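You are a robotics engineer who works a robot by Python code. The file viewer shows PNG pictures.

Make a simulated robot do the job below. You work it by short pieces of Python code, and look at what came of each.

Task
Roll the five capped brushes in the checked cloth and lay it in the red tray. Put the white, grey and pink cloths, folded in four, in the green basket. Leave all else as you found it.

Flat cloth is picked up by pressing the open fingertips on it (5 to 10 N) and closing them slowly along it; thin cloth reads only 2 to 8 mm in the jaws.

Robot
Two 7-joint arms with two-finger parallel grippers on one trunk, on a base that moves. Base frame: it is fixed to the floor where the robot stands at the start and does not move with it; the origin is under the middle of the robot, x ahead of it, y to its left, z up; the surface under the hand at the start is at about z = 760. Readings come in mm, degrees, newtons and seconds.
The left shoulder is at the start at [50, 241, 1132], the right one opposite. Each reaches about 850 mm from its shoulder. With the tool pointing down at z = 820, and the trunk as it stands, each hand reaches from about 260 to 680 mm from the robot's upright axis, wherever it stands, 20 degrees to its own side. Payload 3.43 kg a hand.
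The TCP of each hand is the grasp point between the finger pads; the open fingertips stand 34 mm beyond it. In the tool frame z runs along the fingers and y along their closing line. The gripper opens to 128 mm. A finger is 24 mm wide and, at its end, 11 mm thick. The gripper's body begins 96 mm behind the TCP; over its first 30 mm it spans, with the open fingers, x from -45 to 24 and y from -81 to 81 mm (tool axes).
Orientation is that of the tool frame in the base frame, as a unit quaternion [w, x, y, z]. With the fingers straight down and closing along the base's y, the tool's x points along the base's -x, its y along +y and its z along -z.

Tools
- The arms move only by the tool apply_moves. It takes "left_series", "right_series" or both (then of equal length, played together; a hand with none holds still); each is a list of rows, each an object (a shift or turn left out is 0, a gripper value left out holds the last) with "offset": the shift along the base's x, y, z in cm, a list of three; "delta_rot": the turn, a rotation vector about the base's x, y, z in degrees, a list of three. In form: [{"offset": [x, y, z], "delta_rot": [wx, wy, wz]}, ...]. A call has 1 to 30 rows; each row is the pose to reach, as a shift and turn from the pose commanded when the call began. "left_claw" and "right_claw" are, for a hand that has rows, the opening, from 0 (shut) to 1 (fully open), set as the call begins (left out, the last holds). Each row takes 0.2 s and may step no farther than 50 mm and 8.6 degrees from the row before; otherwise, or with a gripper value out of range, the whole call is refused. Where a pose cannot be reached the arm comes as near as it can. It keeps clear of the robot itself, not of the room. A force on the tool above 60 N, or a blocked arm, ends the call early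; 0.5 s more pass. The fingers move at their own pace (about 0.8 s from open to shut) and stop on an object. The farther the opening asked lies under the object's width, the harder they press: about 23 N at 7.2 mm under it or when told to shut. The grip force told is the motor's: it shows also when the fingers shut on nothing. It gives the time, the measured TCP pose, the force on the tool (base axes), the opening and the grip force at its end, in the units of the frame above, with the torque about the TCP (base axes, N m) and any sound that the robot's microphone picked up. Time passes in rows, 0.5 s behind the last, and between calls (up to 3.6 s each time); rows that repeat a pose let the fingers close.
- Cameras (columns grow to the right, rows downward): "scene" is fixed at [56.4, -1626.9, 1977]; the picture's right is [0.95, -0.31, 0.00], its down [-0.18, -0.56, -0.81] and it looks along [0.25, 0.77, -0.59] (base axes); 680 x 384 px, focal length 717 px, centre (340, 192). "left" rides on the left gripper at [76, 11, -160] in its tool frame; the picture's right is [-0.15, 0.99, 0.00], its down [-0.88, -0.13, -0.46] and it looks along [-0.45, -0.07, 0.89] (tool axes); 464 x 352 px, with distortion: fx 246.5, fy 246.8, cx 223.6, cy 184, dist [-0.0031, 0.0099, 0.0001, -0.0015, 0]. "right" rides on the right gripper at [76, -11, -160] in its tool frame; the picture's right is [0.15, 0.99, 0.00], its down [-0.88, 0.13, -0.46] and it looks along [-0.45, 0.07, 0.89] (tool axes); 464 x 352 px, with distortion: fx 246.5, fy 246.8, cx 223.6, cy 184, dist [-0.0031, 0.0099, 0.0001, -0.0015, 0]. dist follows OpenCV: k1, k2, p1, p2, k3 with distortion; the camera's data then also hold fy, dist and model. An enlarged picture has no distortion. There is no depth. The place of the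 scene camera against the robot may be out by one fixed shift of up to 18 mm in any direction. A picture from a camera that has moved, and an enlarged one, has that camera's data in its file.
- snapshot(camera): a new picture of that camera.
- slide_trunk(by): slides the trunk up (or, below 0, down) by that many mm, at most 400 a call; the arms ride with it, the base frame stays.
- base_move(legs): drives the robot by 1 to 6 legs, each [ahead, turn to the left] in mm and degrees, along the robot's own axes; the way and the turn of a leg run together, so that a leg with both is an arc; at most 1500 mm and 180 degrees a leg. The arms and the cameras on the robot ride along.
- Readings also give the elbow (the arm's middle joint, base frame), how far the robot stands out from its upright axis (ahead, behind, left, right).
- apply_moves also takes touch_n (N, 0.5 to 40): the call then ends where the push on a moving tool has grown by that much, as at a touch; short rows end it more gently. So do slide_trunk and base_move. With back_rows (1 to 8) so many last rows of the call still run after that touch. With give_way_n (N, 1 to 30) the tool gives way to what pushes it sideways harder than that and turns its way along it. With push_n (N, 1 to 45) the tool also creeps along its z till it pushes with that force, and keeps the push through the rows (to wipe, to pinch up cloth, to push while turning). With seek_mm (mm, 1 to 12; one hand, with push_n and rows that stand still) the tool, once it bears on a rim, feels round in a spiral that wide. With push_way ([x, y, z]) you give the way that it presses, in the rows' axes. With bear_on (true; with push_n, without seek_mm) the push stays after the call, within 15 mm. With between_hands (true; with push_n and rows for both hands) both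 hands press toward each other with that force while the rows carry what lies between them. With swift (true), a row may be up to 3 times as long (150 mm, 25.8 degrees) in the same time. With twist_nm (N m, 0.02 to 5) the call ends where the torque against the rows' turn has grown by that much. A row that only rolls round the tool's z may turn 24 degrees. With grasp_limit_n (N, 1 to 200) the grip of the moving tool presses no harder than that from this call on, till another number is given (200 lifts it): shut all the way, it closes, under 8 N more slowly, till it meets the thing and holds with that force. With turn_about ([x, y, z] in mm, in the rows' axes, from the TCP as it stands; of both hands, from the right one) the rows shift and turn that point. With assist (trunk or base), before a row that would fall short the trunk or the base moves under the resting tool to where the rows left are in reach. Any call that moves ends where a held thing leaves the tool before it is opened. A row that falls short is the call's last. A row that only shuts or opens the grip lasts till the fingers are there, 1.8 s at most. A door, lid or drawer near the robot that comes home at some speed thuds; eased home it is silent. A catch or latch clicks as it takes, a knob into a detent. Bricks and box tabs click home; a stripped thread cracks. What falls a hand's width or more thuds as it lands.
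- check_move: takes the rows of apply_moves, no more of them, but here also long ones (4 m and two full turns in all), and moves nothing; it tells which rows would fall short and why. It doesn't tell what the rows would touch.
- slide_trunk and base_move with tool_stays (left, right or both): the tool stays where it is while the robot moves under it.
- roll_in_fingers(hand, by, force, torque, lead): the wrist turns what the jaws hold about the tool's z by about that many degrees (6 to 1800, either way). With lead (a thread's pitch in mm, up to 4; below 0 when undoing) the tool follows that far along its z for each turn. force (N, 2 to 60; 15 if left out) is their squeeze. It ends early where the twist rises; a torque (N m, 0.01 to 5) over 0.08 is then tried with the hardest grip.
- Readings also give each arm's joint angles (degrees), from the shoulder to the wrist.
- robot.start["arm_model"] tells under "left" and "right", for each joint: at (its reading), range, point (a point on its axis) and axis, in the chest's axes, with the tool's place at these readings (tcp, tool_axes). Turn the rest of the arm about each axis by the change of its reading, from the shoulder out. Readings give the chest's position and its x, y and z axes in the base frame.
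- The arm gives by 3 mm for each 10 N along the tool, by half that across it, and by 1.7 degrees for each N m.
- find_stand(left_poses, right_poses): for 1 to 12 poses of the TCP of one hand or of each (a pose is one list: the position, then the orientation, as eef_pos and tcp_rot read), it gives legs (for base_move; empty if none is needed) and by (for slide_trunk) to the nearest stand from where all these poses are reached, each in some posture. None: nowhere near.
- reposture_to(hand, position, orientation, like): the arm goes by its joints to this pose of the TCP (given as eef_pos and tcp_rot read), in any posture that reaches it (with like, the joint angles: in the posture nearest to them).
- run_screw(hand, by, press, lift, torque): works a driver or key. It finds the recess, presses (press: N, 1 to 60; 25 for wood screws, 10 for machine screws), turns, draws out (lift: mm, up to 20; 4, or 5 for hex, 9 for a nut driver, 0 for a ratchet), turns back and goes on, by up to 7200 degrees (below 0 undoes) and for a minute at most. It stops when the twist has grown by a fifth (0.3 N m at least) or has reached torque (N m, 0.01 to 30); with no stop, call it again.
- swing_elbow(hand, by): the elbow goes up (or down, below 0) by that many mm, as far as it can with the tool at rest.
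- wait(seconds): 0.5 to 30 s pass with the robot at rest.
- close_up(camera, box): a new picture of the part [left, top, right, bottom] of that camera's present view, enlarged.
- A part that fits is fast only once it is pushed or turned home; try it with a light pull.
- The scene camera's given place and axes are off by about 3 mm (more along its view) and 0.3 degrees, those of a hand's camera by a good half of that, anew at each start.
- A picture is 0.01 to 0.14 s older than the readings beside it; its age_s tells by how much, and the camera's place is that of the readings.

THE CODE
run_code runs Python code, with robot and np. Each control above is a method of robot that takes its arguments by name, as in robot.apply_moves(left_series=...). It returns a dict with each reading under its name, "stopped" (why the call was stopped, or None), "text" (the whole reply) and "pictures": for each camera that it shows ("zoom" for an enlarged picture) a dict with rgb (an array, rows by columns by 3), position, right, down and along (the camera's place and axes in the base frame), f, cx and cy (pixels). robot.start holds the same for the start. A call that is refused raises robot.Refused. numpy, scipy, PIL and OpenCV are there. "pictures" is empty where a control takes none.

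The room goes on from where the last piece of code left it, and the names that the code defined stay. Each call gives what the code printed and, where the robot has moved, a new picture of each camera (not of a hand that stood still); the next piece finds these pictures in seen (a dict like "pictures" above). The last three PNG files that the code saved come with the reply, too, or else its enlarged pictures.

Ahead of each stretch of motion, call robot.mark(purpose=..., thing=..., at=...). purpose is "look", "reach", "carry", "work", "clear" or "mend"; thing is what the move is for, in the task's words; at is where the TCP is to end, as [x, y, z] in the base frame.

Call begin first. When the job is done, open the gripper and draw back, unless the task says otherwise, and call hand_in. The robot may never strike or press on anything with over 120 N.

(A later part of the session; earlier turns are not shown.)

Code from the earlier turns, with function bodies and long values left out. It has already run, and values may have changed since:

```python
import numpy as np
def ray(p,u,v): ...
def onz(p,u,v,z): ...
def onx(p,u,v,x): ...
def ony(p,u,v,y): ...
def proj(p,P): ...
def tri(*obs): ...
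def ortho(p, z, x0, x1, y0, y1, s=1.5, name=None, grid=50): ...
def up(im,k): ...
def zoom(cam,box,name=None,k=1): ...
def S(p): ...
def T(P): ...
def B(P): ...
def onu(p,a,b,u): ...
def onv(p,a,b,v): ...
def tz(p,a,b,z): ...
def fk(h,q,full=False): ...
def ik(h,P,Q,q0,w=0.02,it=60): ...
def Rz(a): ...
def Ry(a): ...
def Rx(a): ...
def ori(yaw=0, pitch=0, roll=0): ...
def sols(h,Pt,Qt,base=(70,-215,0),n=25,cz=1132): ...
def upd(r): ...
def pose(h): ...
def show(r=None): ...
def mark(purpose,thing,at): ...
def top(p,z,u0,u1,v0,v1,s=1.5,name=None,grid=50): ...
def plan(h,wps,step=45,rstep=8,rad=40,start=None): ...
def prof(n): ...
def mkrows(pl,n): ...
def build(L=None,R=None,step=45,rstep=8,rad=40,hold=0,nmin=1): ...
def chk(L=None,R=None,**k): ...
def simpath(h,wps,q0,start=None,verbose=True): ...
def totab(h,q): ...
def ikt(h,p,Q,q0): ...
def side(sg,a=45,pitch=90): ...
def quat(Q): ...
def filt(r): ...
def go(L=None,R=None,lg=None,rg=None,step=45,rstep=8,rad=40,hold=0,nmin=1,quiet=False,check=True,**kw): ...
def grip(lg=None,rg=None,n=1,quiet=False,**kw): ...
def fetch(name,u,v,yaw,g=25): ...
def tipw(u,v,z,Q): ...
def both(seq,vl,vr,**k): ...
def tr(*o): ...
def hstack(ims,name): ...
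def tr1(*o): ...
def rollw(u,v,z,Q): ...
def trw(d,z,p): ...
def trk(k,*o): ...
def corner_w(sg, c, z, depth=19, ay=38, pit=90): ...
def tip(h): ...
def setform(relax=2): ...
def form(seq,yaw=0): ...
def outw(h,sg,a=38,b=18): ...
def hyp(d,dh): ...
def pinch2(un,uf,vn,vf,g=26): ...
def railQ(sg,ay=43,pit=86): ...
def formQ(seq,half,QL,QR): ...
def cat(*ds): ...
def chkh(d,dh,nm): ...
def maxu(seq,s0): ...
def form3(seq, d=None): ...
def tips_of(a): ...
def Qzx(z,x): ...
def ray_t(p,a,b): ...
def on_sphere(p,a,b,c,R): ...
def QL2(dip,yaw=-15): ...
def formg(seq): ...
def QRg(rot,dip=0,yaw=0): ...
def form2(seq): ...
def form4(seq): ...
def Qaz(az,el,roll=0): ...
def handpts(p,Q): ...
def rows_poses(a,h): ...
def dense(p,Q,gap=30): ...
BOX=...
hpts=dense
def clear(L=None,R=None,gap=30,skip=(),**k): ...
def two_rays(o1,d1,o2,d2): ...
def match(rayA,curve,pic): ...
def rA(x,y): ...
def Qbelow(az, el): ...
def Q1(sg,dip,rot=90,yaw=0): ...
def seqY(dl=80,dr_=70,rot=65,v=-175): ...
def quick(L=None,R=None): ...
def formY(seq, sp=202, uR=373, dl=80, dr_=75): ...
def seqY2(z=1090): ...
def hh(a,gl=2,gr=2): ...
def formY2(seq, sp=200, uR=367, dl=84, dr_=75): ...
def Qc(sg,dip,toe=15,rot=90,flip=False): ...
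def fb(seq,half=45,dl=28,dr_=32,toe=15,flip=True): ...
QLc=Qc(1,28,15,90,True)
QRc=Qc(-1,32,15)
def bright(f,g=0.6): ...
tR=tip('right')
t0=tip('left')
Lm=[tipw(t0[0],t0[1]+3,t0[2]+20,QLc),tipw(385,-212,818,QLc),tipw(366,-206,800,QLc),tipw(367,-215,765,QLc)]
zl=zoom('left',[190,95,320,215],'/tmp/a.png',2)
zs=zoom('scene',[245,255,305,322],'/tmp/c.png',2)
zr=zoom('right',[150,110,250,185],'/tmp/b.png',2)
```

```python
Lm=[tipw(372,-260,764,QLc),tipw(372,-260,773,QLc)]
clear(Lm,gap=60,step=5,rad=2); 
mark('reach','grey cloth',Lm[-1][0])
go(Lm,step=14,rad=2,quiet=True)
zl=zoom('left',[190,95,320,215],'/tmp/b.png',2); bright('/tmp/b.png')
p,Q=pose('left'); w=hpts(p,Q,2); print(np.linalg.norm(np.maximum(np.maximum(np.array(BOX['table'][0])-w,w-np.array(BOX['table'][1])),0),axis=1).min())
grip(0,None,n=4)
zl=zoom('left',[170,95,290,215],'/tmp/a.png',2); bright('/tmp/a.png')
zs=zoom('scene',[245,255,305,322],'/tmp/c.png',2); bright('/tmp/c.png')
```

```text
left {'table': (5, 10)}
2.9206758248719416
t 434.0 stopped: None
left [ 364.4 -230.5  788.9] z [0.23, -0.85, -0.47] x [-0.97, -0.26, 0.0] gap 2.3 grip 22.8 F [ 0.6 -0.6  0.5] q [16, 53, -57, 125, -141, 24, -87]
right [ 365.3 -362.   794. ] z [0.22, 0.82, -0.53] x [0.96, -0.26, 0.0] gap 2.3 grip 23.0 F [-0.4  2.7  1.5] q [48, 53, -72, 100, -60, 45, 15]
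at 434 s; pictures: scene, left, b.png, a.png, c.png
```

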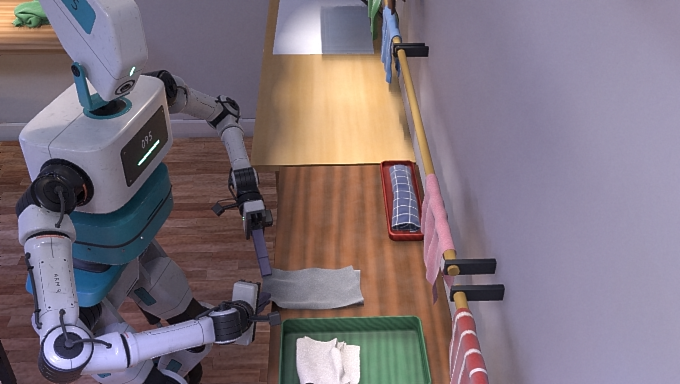

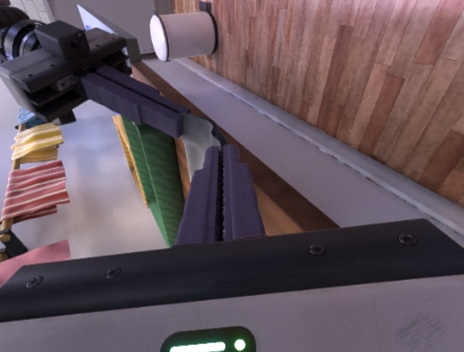

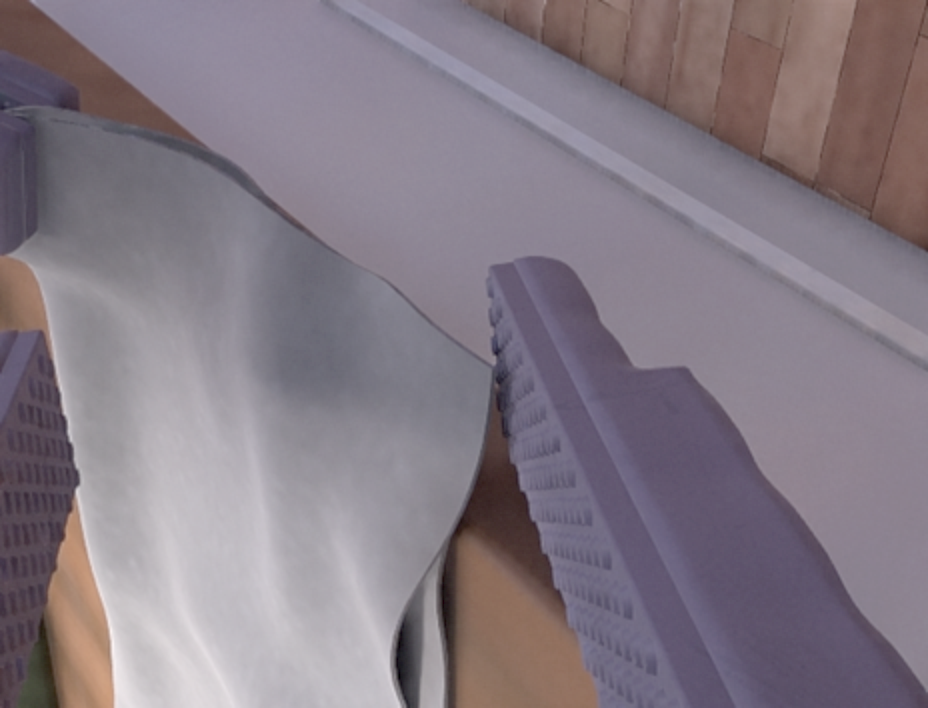

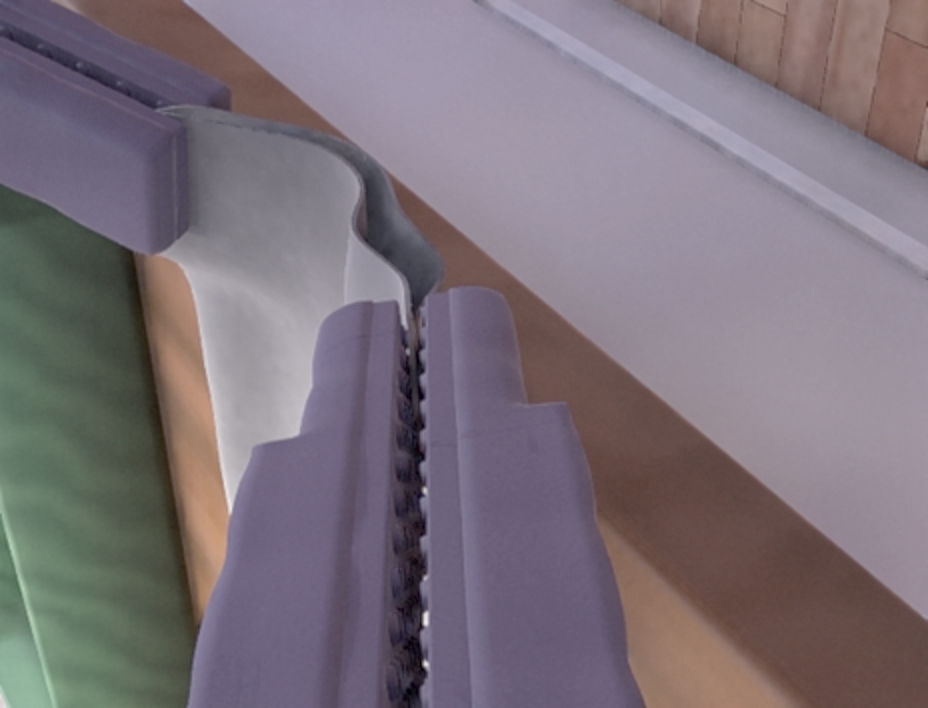

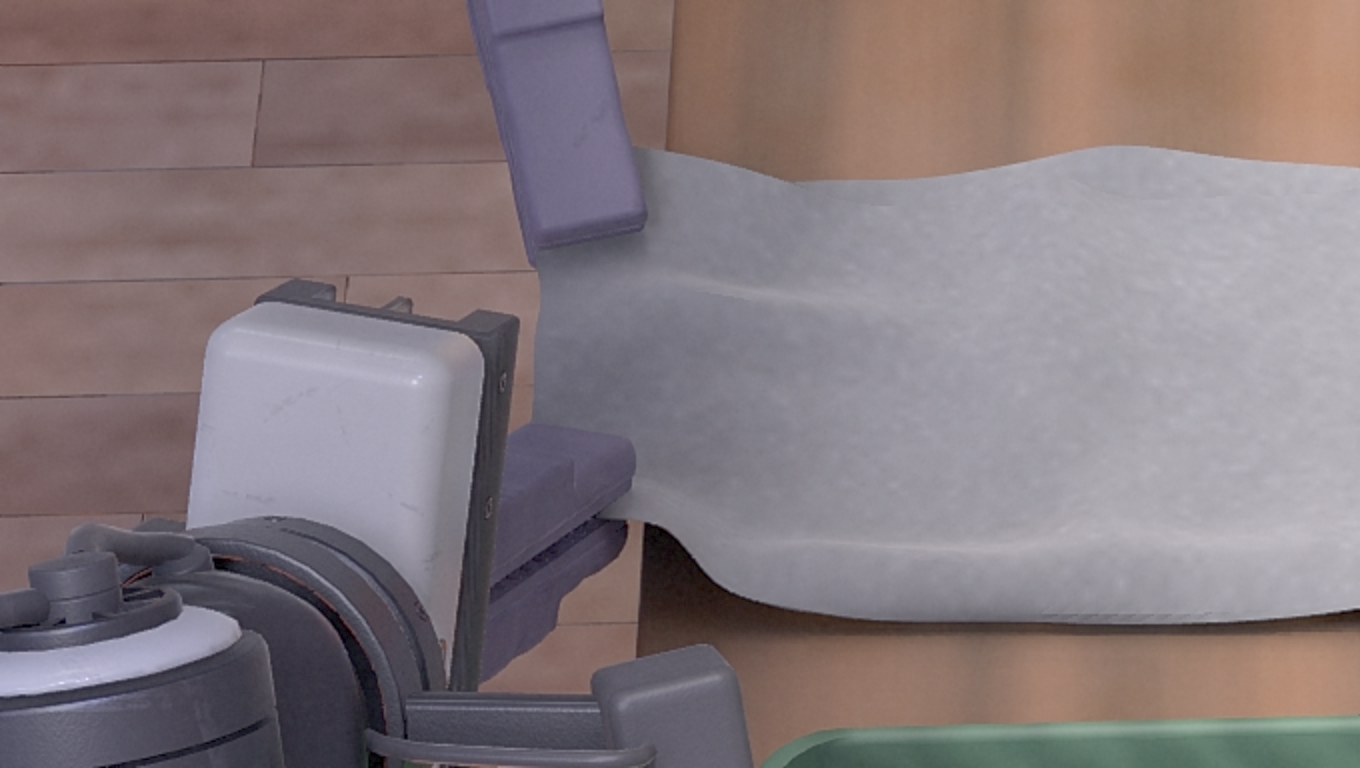

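```python
def fb(seq,half=42,dl=28,dr_=32,toe=15,flip=True,du=0):
    return dict(L=[tipw(u+du/2,v+half,z,Qc(1,dl,toe,rot,flip)) for u,v,z,rot in seq],R=[tipw(u-du/2,v-half,z,Qc(-1,dr_,toe,rot)) for u,v,z,rot in seq])
f=fb([(378,-297,815,95),(392,-298,900,115),(378,-300,990,135),(348,-300,1018,140)])
a=build(**f,step=30); print(len(a['left_series']),robot.check_move(**a)['text'][:300]); clear(**f,gap=2,step=30); t=tips_of(a); print(np.round(np.linalg.norm(t['left']-t['right'],axis=1)))
```

```text
10 every row is in reach
left {'table': (18, 1)}
right {'table': (21, 1)}
[78. 82. 84. 84. 84. 84. 84. 84. 84. 84.]
at 434 s; pictures: scene
```

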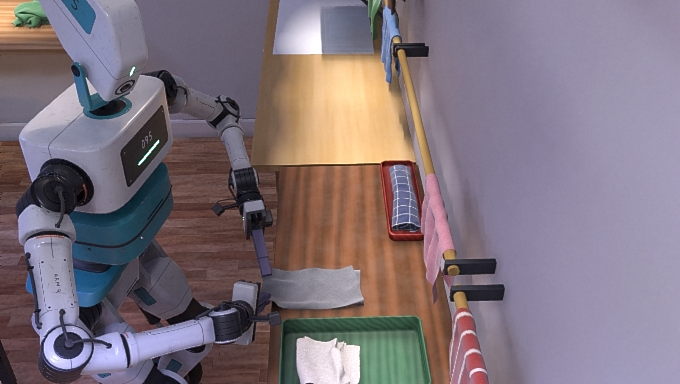

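```python
mark('work','grey cloth',f['R'][-1][0])
go(**f,step=22,rstep=5)
zs=zoom('scene',[210,150,330,290],'/tmp/c.png',2); bright('/tmp/c.png')
```

```text
t 437.3 stopped: None
left [ 355.5 -229.  1033.9] z [-0.21, -0.85, -0.48] x [-0.62, -0.26, 0.74] gap 2.3 grip 23.2 F [ 0.7 -0.3  0.8] q [56, 54, -44, 125, -70, 59, -61]
right [ 357.7 -370.1 1035. ] z [-0.27, 0.82, -0.5] x [0.62, -0.25, -0.74] gap 2.3 grip 23.0 F [ 1.4  4.3 -3.7] q [82, 43, -72, 85, -38, 90, 73]
at 437 s; pictures: scene, right, left, c.png
```

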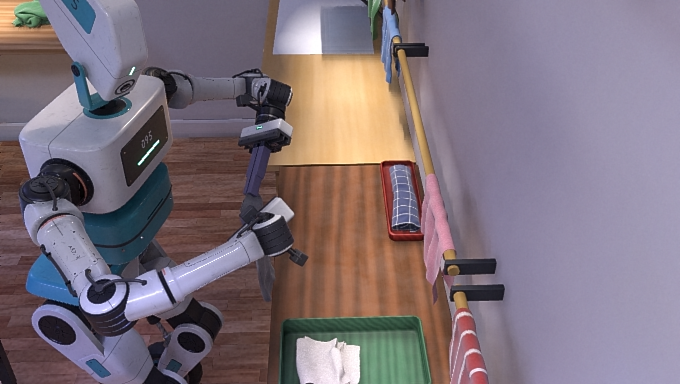

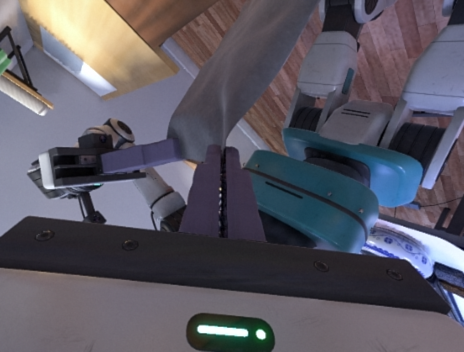

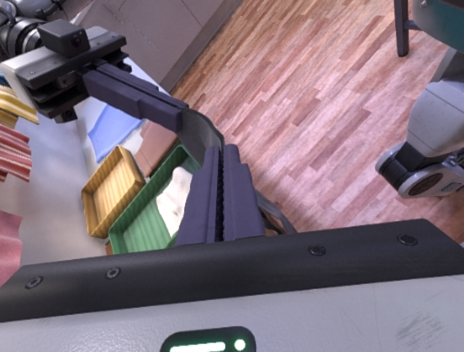

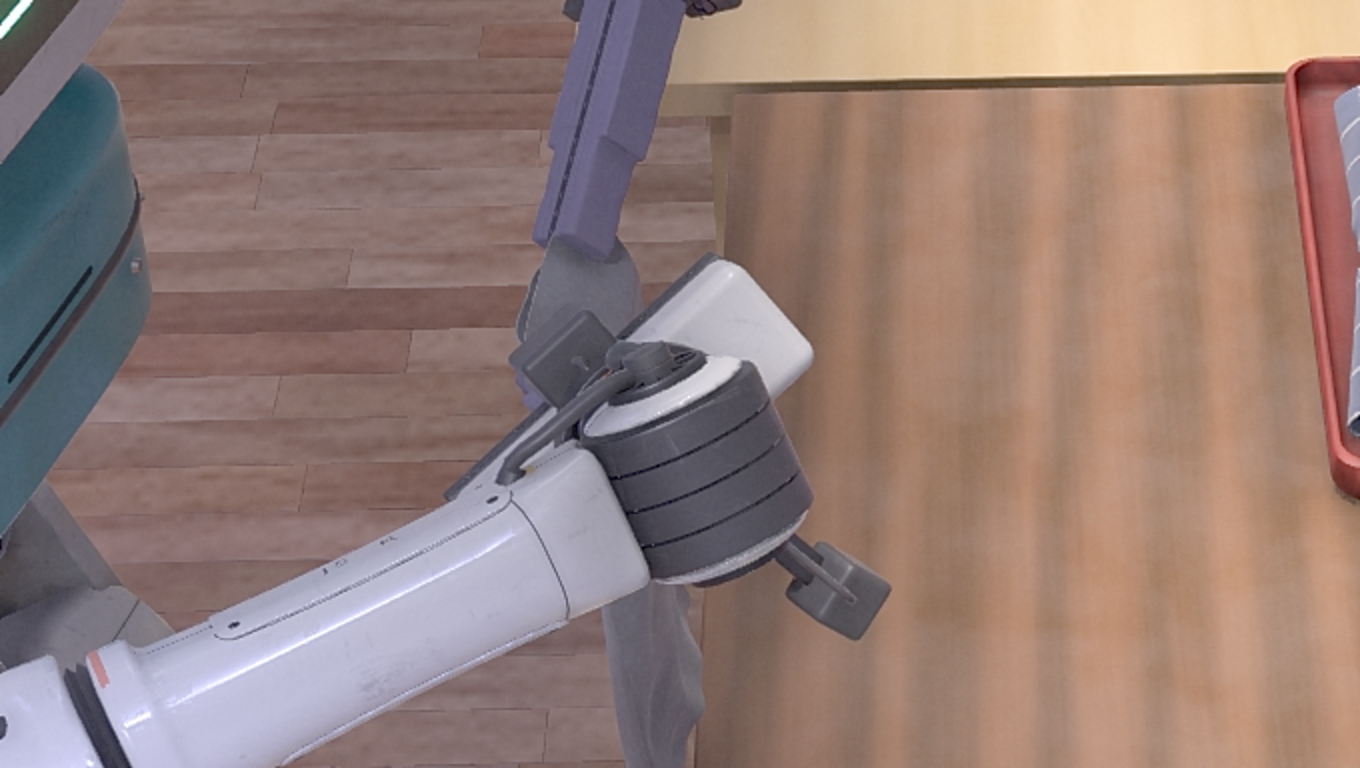

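```python
zs=zoom('scene',[235,250,305,315],'/tmp/c.png',2); bright('/tmp/c.png')
for a,b in((700,600),):pass
```

```text
at 439 s; pictures: c.png
```

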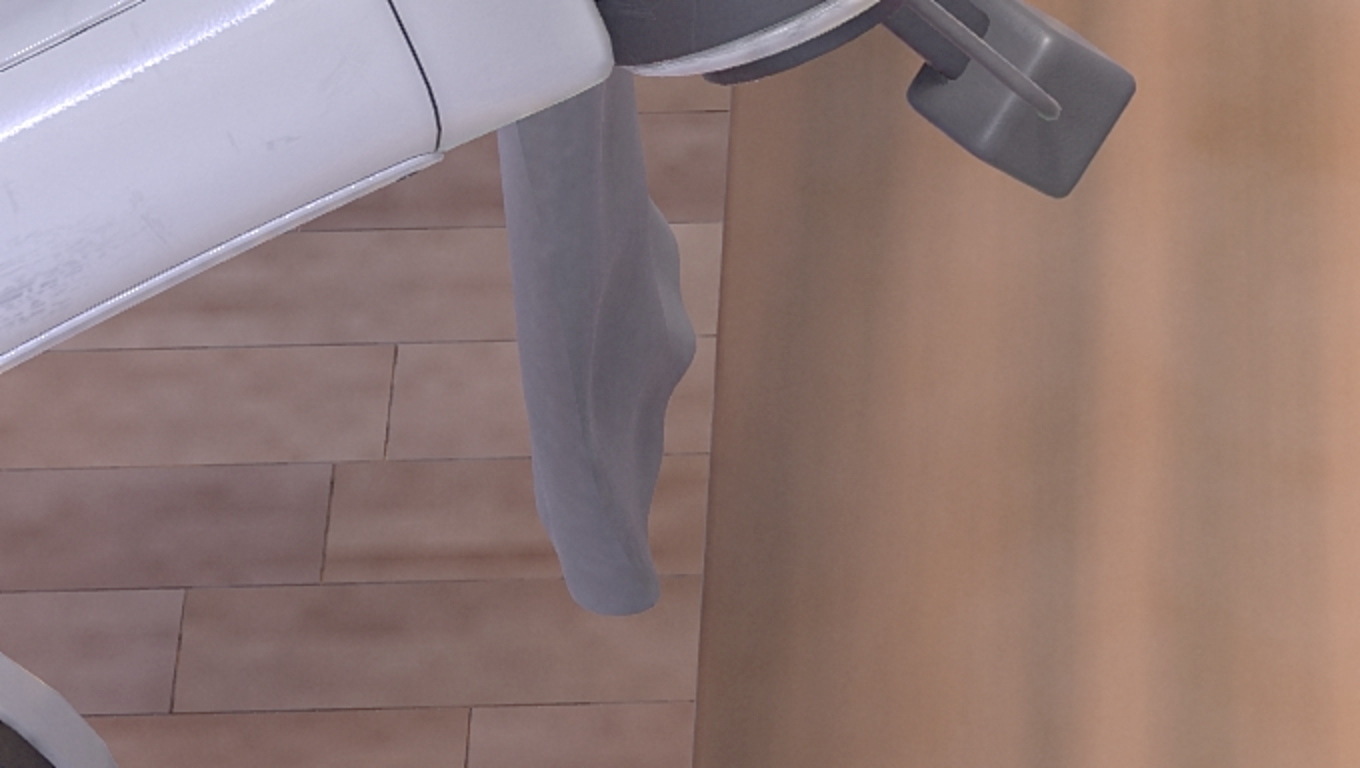

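```python
print([np.round(onv(S(zs),615/2,615/2,v),1) for v in(-345,-355,-365)],[np.round(onv(S(zs),695/2,345/2,v),1) for v in(-260,-280,-300)])
def fb2(seq,half=42,toe=15):
    return dict(L=[tipw(u,v+half,z,Qc(1,dl,toe,rot,True)) for u,v,z,rot,dl,dr_ in seq],R=[tipw(u,v-half,z,Qc(-1,dr_,toe,rot)) for u,v,z,rot,dl,dr_ in seq])
for vc in(-300,-280):
    sq=[(346,vc,942,135,28,32),(400,vc,932,128,28,32),(445,vc,892,118,30,34),(520,vc,838,105,32,38),(470,vc,838,98,32,38),(415,vc,812,92,32,38),(376,vc,780,90,30,34)]
    f=fb2(sq); print(vc,quick(**f)[:300]); clear(**f,gap=2,step=20)
```

```text
[array([ 368.1, -345. ,  770. ]), array([ 369.2, -355. ,  779.9]), array([ 370.3, -365. ,  789.9])] [array([ 380.1, -260. ,  763.4]), array([ 382., -280.,  782.]), array([ 383.9, -300. ,  800.7])]
-300 every row is in reach
left {'table': (10, 22)}
right {'bkN': (23, 19), 'bkL': (35, 20), 'table': (10, 22)}
-280 every row is in reach
left {'table': (10, 22)}
right {'bkN': (23, 19), 'bkL': (40, 19), 'table': (10, 22)}
at 439 s; pictures: scene
```

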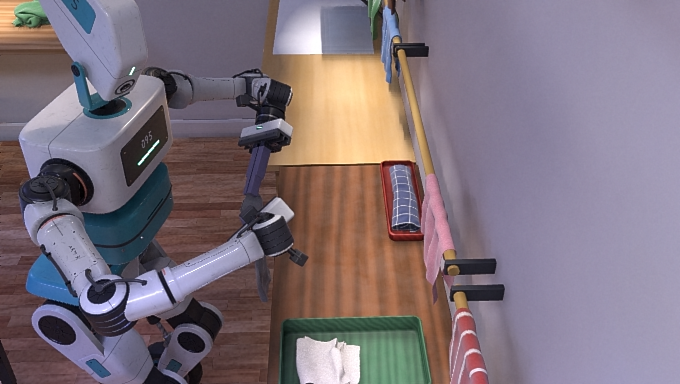

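```python
vc=-300
f=fb2([(335,vc,1003,140,28,32),(338,vc,944,136,28,32),(400,vc,934,128,28,32),(445,vc,894,118,30,34),(503,vc,846,108,32,38)])
mark('work','grey cloth',f['R'][-1][0])
go(**f,step=22,rstep=5,rad=20)
zs=zoom('scene',[245,235,345,315],'/tmp/c.png',2); bright('/tmp/c.png')
```

```text
t 442.0 stopped: None
left [ 501.2 -231.   865.1] z [0.05, -0.82, -0.57] x [-0.92, -0.26, 0.29] gap 2.3 grip 22.6 F [-1.1 -1.2  0.6] q [46, 46, -53, 101, -88, 49, -107]
right [ 502.5 -367.9  868.1] z [0.01, 0.76, -0.65] x [0.92, -0.26, -0.3] gap 2.3 grip 23.1 F [0.7 2.7 0.7] q [73, 25, -76, 56, -57, 77, 30]
at 442 s; pictures: scene, right, left, c.png
```

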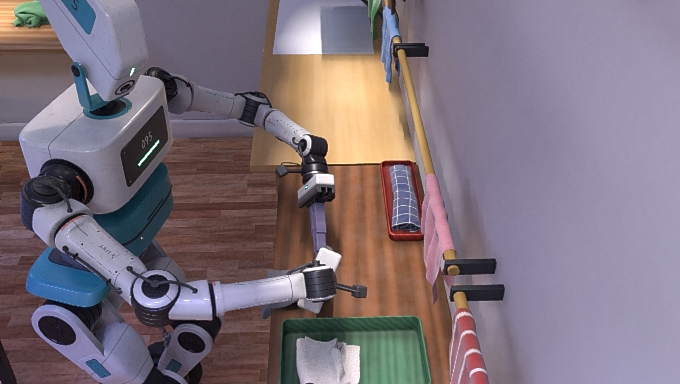

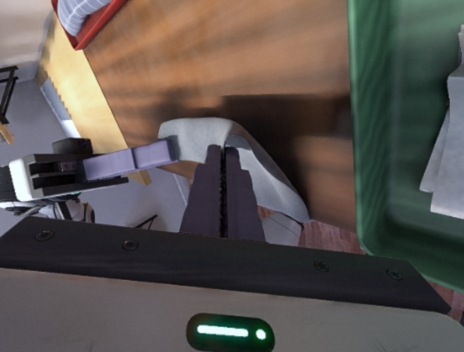

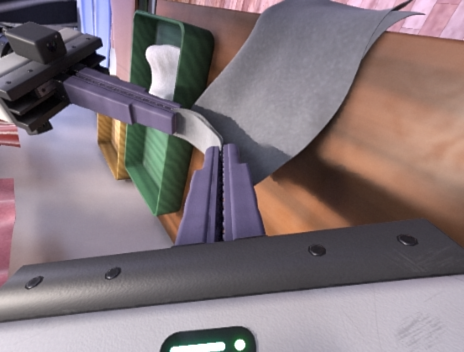

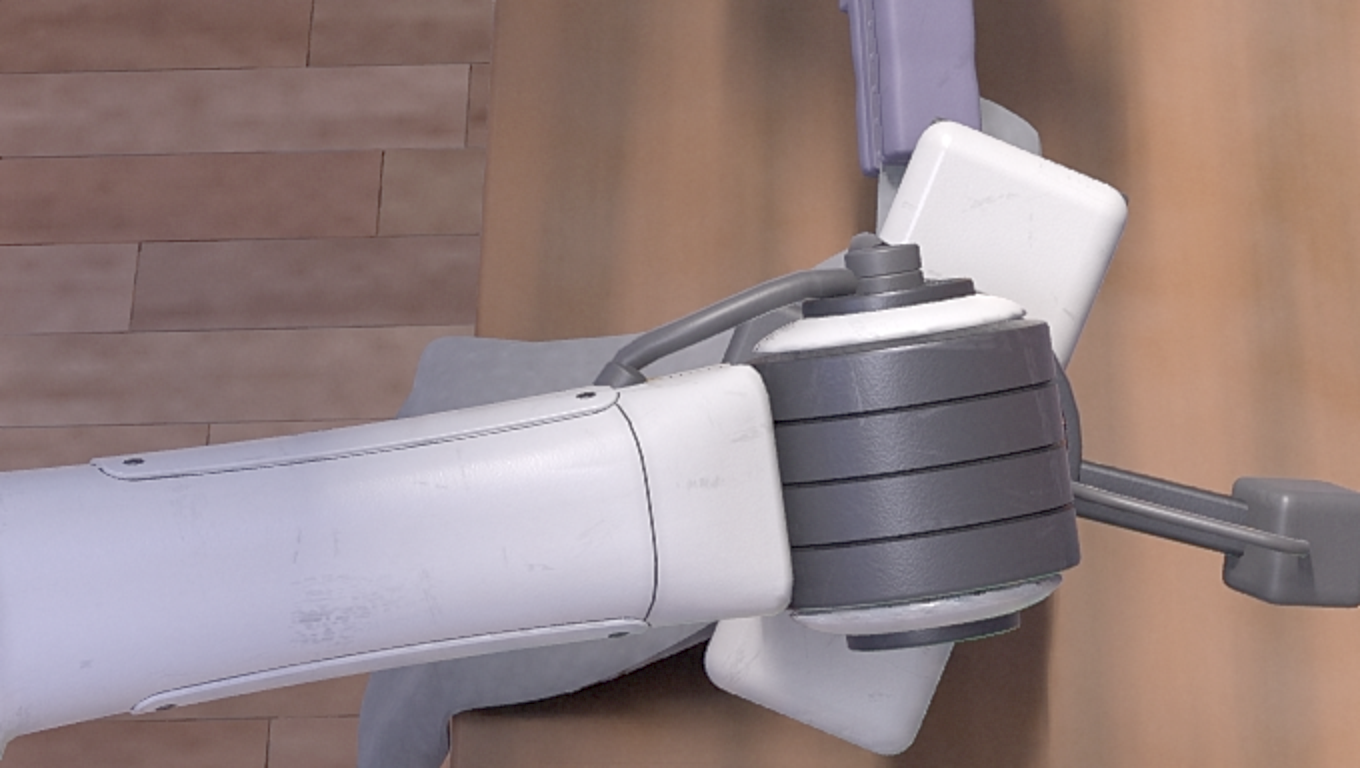

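```python
zl=zoom('left',[240,0,440,130],'/tmp/a.png',2); bright('/tmp/a.png')
zs=zoom('scene',[245,262,315,325],'/tmp/c.png',2); bright('/tmp/c.png')
zr=zoom('right',[220,120,340,260],'/tmp/b.png',2); bright('/tmp/b.png')
```

```text
at 442 s; pictures: a.png, c.png, b.png
```

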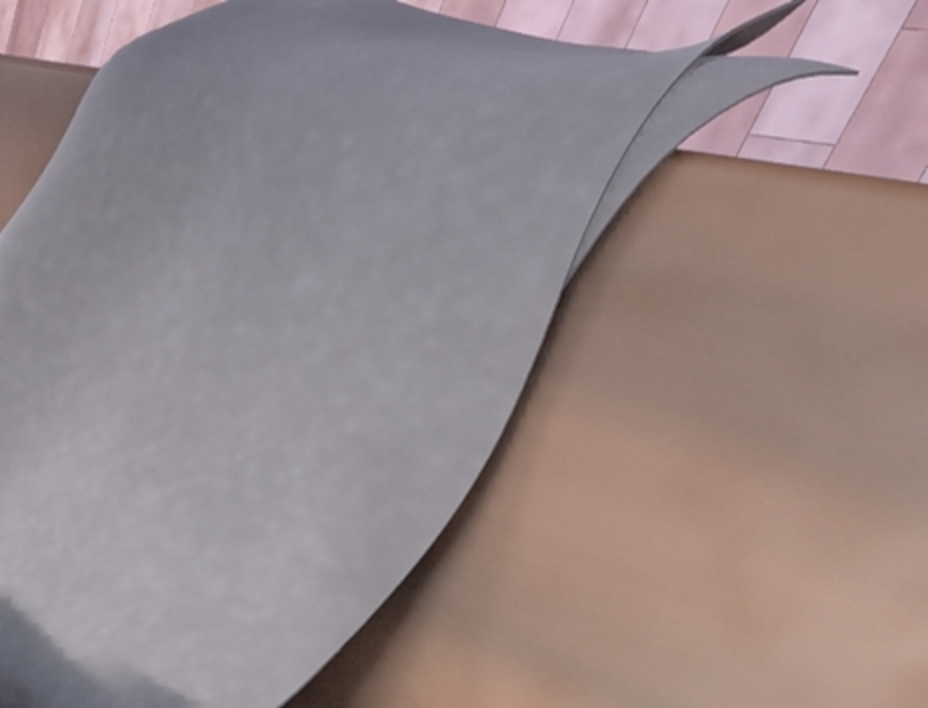

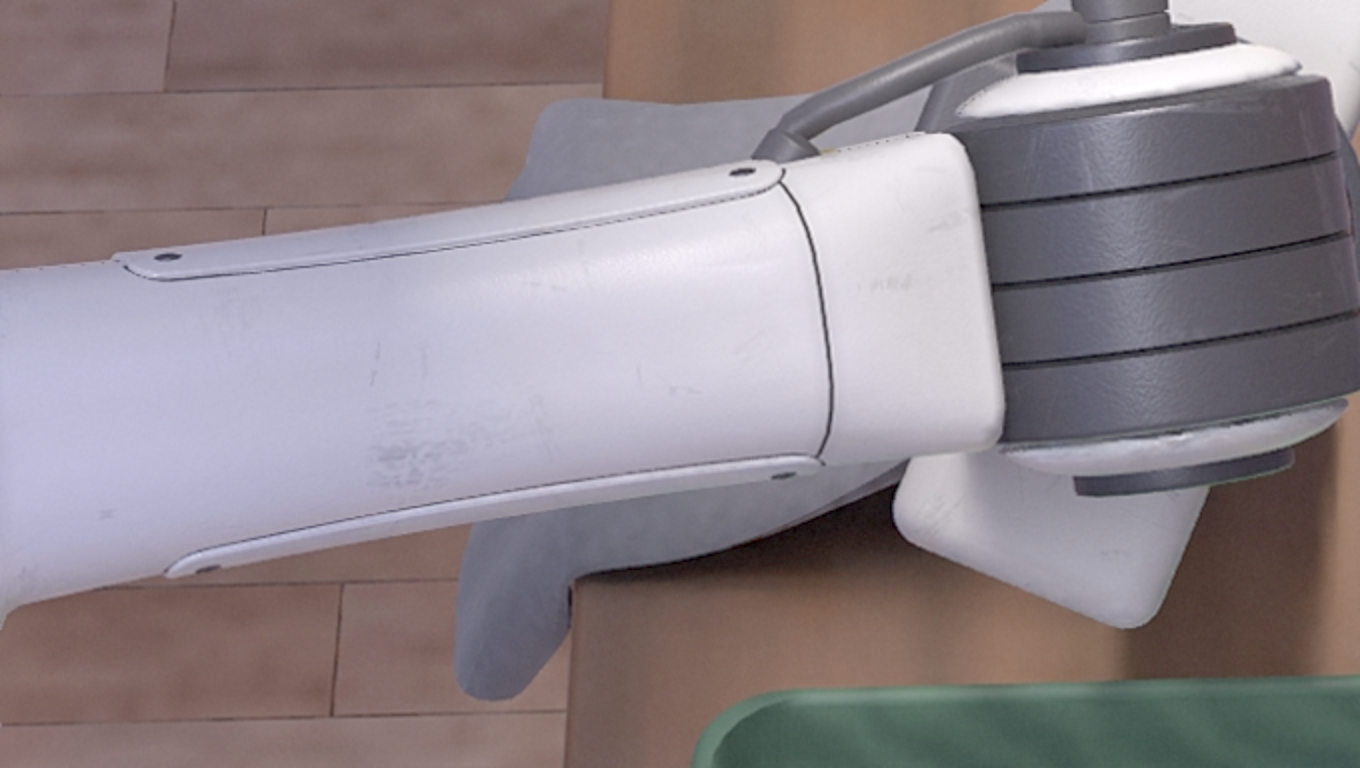

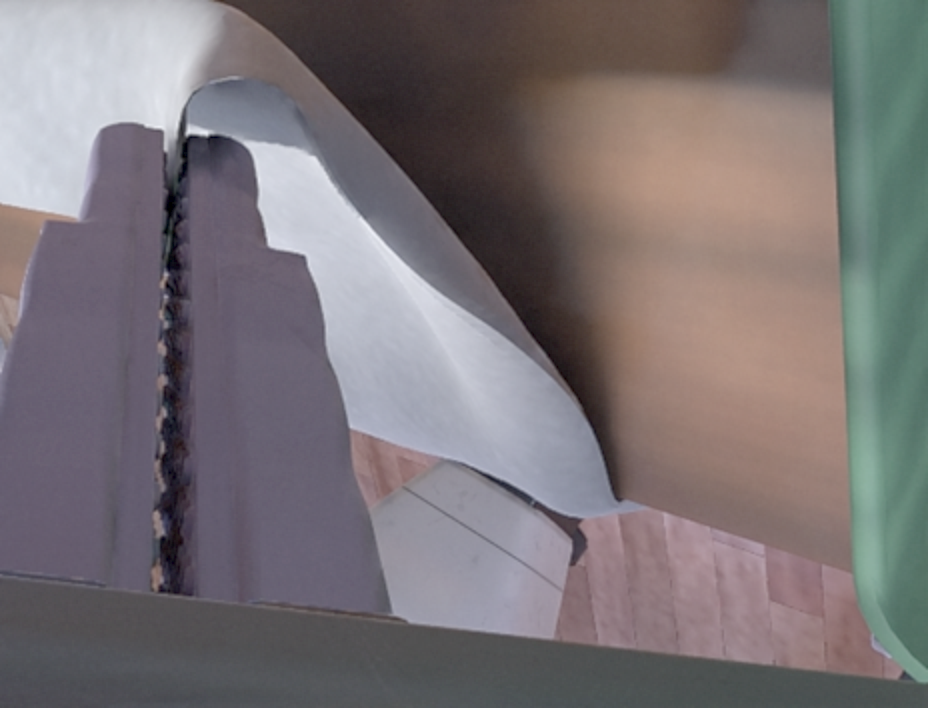

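```python
print('edge x',tz(zl,680/2,150/2,761),tz(zl,100/2,68/2,763))
for nm,(a,b) in(('low',(858,73)),('up',(803,1))):
    print(nm,[np.round(onv(zl,a/2,b/2,v),1) for v in(-215,-222,-230,-238)])
print([np.round(onv(S(zs),495/2,700/2,v),1) for v in(-352,-360,-368)], tz(S(zs),575/2,578/2,764), tz(S(zs),604/2,100/2,762), np.round(onv(S(zs),548/2,105/2,-222),1))
print(tip('left'),tip('right'))
```

```text
edge x [ 384.7 -222.2  761. ] [ 385.4 -358.4  763. ]
low [array([ 367.2, -215. ,  734.6]), array([ 363.6, -222. ,  718.3]), array([ 359.5, -230. ,  699.7]), array([ 355.4, -238. ,  681.1])]
up [array([ 365.6, -215. ,  762.3]), array([ 361.9, -222. ,  748. ]), array([ 357.7, -230. ,  731.5]), array([ 353.4, -238. ,  715.1])]
[array([ 366.1, -352. ,  719. ]), array([ 367. , -360. ,  727.3]), array([ 367.9, -368. ,  735.7])] [ 384.8 -363.8  764. ] [ 384.8 -226.   762. ] [ 372.8 -222.   757.3]
[ 503.  -258.9  845.6] [ 502.6 -341.9  846.1]
at 442 s; pictures: none, as the robot has not moved
```

```python
f=fb2([(522,vc,844,105,32,38)])
go(**f,step=8)
zl=zoom('left',[260,0,440,110],'/tmp/a.png',2); bright('/tmp/a.png')
zs=zoom('scene',[245,262,315,325],'/tmp/c.png',2); bright('/tmp/c.png')
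```

```text
t 443.5 stopped: None
left [ 519.5 -229.6  864. ] z [0.07, -0.82, -0.57] x [-0.93, -0.25, 0.26] gap 2.3 grip 23.5 F [-0.3 -0.3  0.8] q [46, 45, -52, 98, -87, 50, -112]
right [ 520.4 -367.6  866.3] z [0.04, 0.76, -0.65] x [0.93, -0.26, -0.25] gap 2.3 grip 22.9 F [-0.1  1.8 -1.8] q [73, 23, -75, 52, -58, 76, 26]
at 443 s; pictures: scene, right, left, a.png, c.png
```

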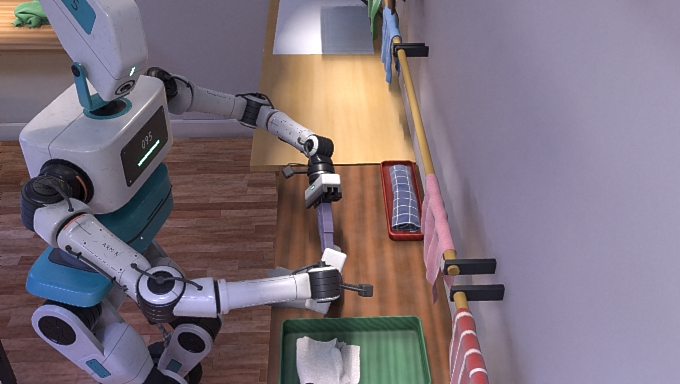

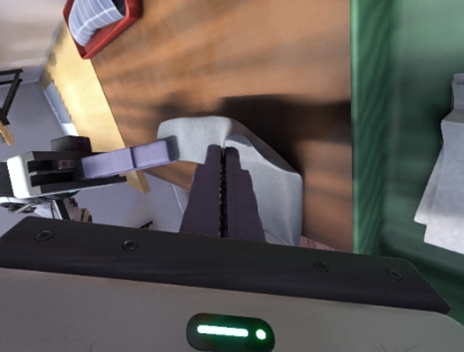

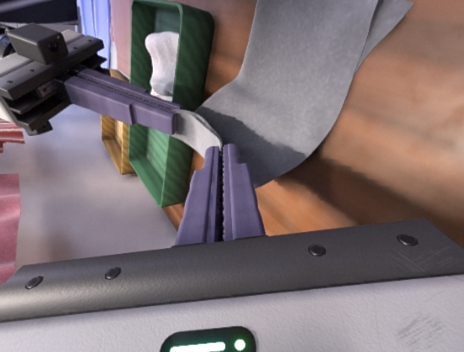

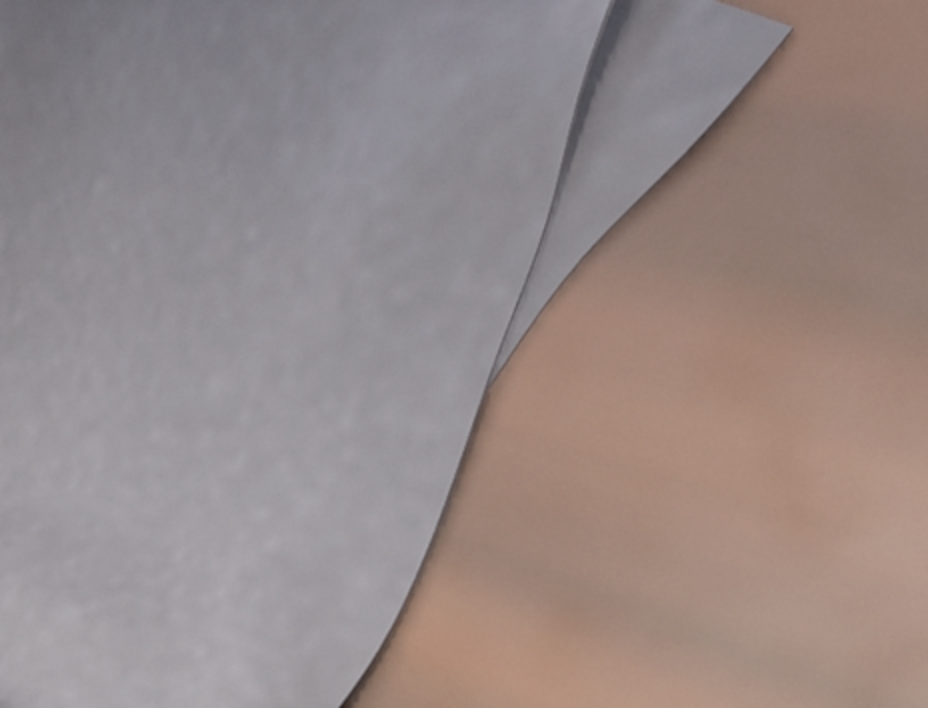

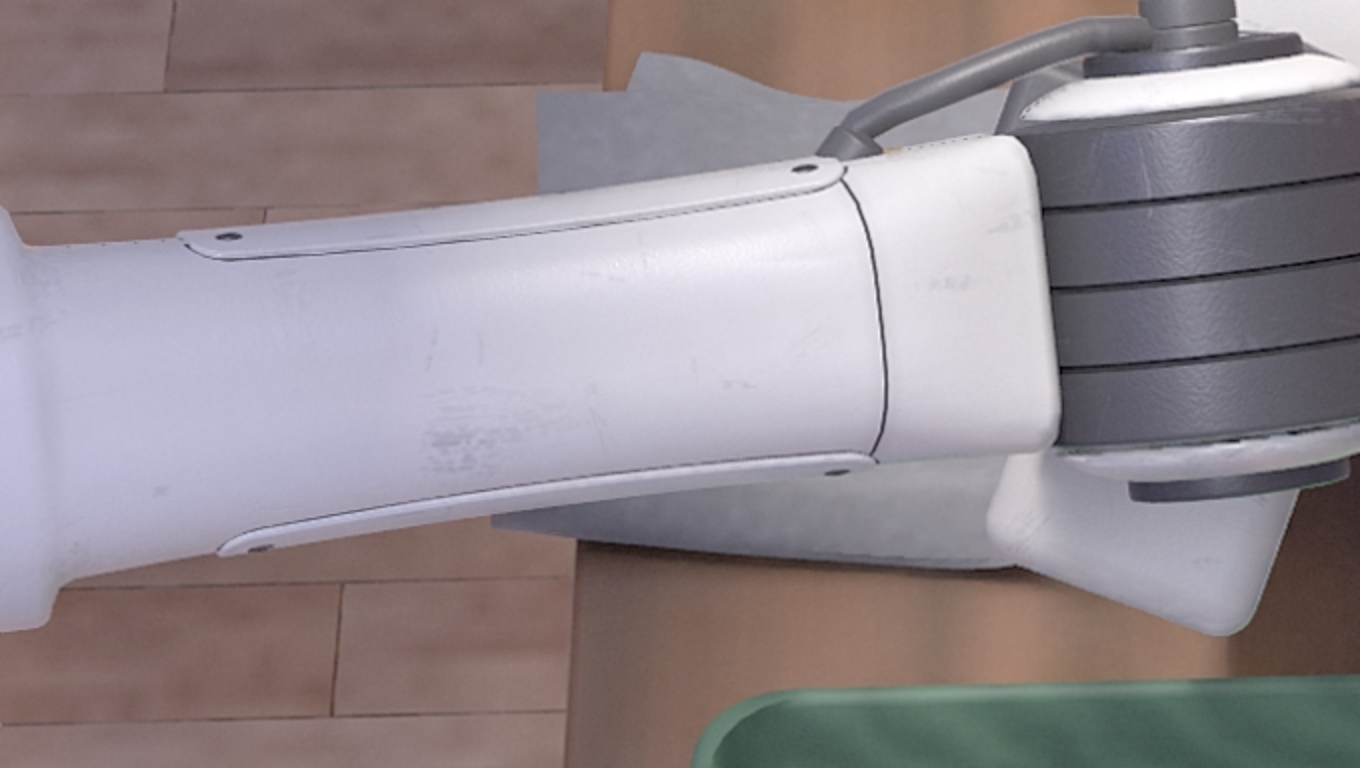

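```python
print(tz(zl,792/2,29/2,762), tz(S(zs),643/2,52/2,762), tz(S(zs),537/2,95/2,765), tz(S(zs),492/2,520/2,766), tz(S(zs),1000/2,570/2,764))
f=fb2([(480,vc,838,98,32,38),(432,vc,815,92,32,38)])
mark('work','grey cloth',f['R'][-1][0])
go(**f,step=18)
zl=zoom('left',[170,0,400,200],'/tmp/a.png',2); bright('/tmp/a.png')
zs=zoom('scene',[245,250,345,325],'/tmp/c.png',2); bright('/tmp/c.png')
zr=zoom('right',[150,20,340,240],'/tmp/b.png',2); bright('/tmp/b.png')
```

```text
[ 392.6 -207.6  762. ] [ 392.2 -211.7  762. ] [ 371.3 -227.3  765. ] [ 368.3 -349.6  766. ] [ 466.4 -364.5  764. ]
t 445.3 stopped: None
left [ 425.1 -229.8  833.7] z [0.2, -0.82, -0.54] x [-0.97, -0.26, 0.04] gap 2.3 grip 22.8 F [ 0.3 -1.4  1.2] q [32, 53, -56, 121, -120, 35, -94]
right [ 426.3 -368.   836.1] z [0.18, 0.76, -0.62] x [0.97, -0.25, -0.03] gap 2.3 grip 23.4 F [ 2.2  5.3 -1. ] q [61, 45, -74, 91, -64, 55, 27]
at 445 s; pictures: scene, right, left, a.png, c.png, b.png
```

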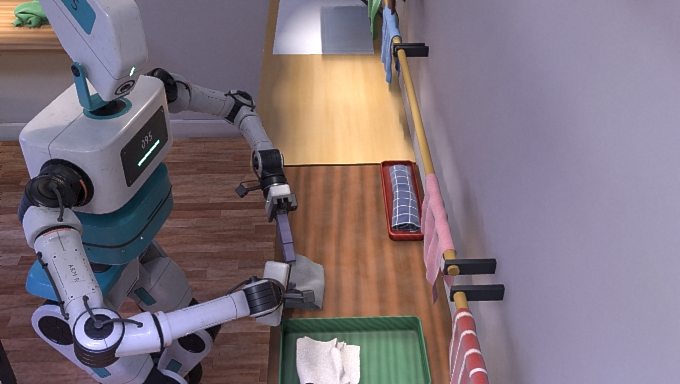

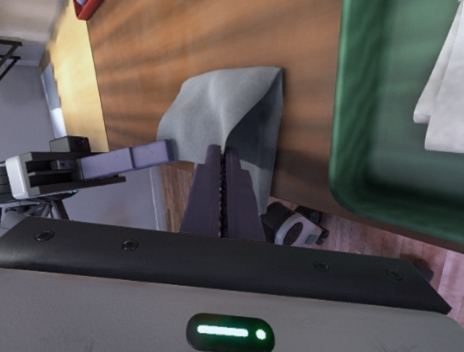

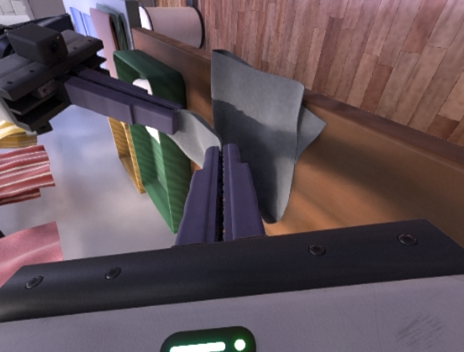

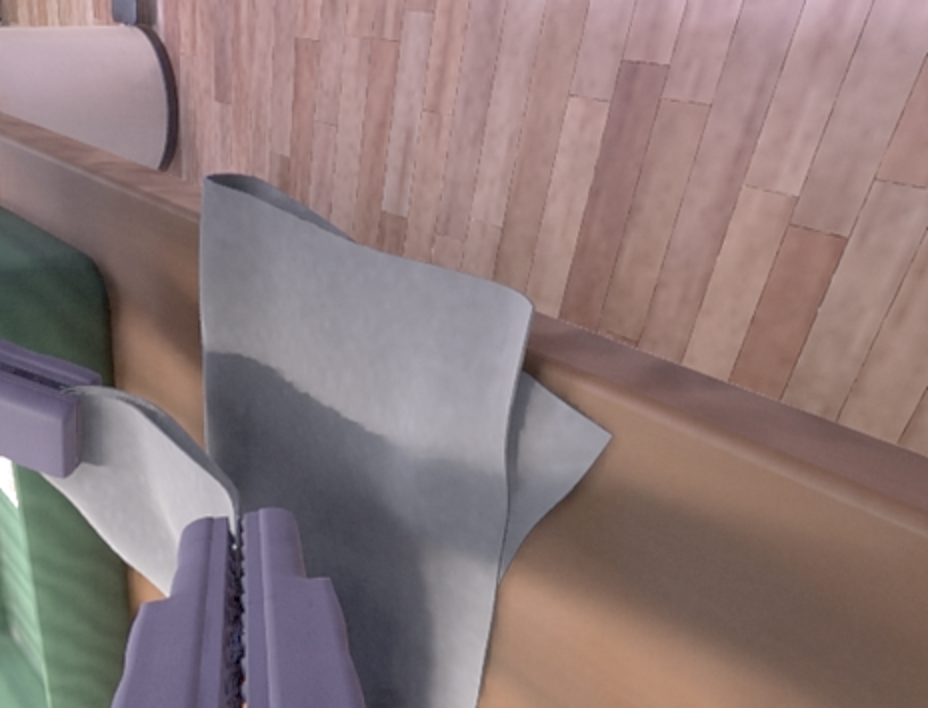

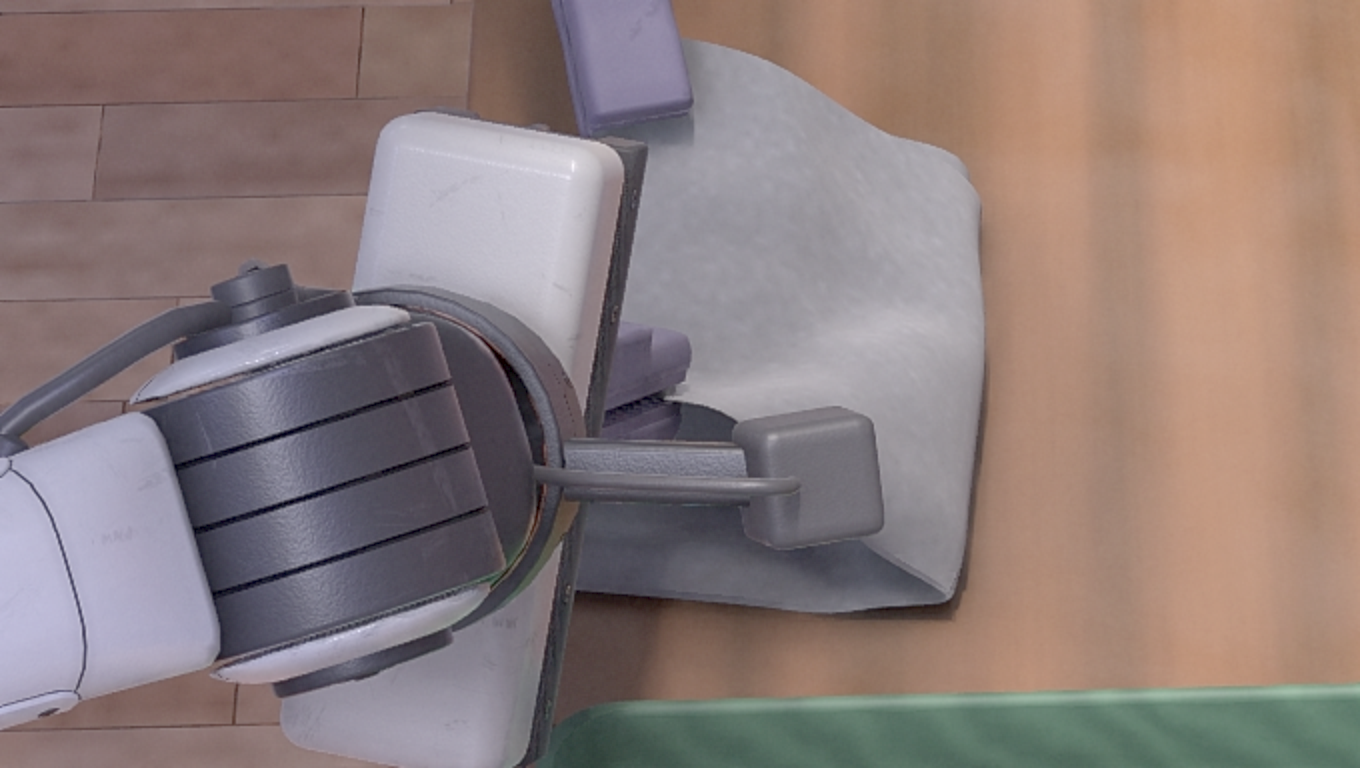

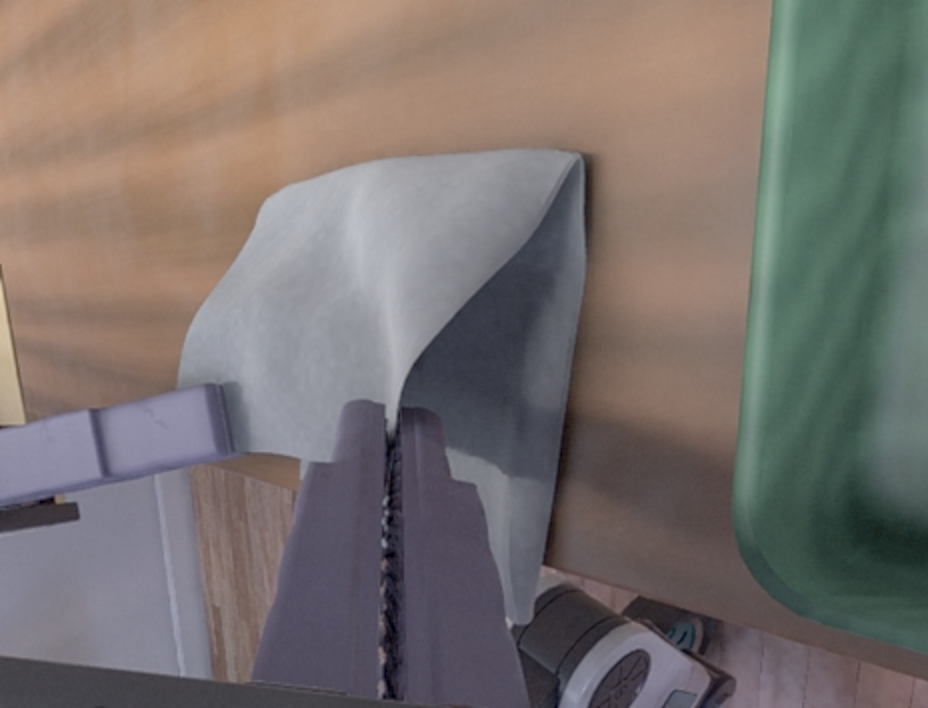

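```python
print([np.round(tz(zl,a/2,b/2,762),1) for a,b in((612,436),(527,372),(532,305),(207,177),(350,240))], tz(S(zs),952/2,603/2,765), tz(S(zs),980/2,210/2,768))
QLc=Qc(1,32,15,90,True); QRc=Qc(-1,38,15)
L=[tipw(408,-256,784,QLc),tipw(406,-256,771.6,QLc)]; R=[tipw(412,-339,792,QRc),tipw(410,-339,786,QRc)]
clear(L,R,gap=2,step=8,rad=3)
go(L,R,step=12,rad=3)
```

```text
[array([ 391.3, -207.2,  762. ]), array([ 386.4, -231. ,  762. ]), array([ 373.3, -233.7,  762. ]), array([ 371.3, -362.2,  762. ]), array([ 373.9, -293.4,  762. ])] [ 502.3 -367.1  765. ] [ 510.9 -238.1  768. ]
left {'table': (1, 8)}
right {'table': (17, 8), 'bkL': (27, 8), 'bkN': (14, 5)}
t 446.8 stopped: None
left [ 398.2 -228.8  790.2] z [0.22, -0.82, -0.53] x [-0.97, -0.26, -0.0] gap 2.3 grip 23.1 F [-0.3 -1.5  4.1] q [23, 52, -57, 121, -132, 30, -92]
right [ 403.1 -365.2  807.2] z [0.2, 0.76, -0.62] x [0.97, -0.26, -0.0] gap 2.3 grip 23.1 F [ 1.   3.2 -0.7] q [57, 48, -75, 96, -66, 50, 25]
at 447 s; pictures: scene, right, left
```

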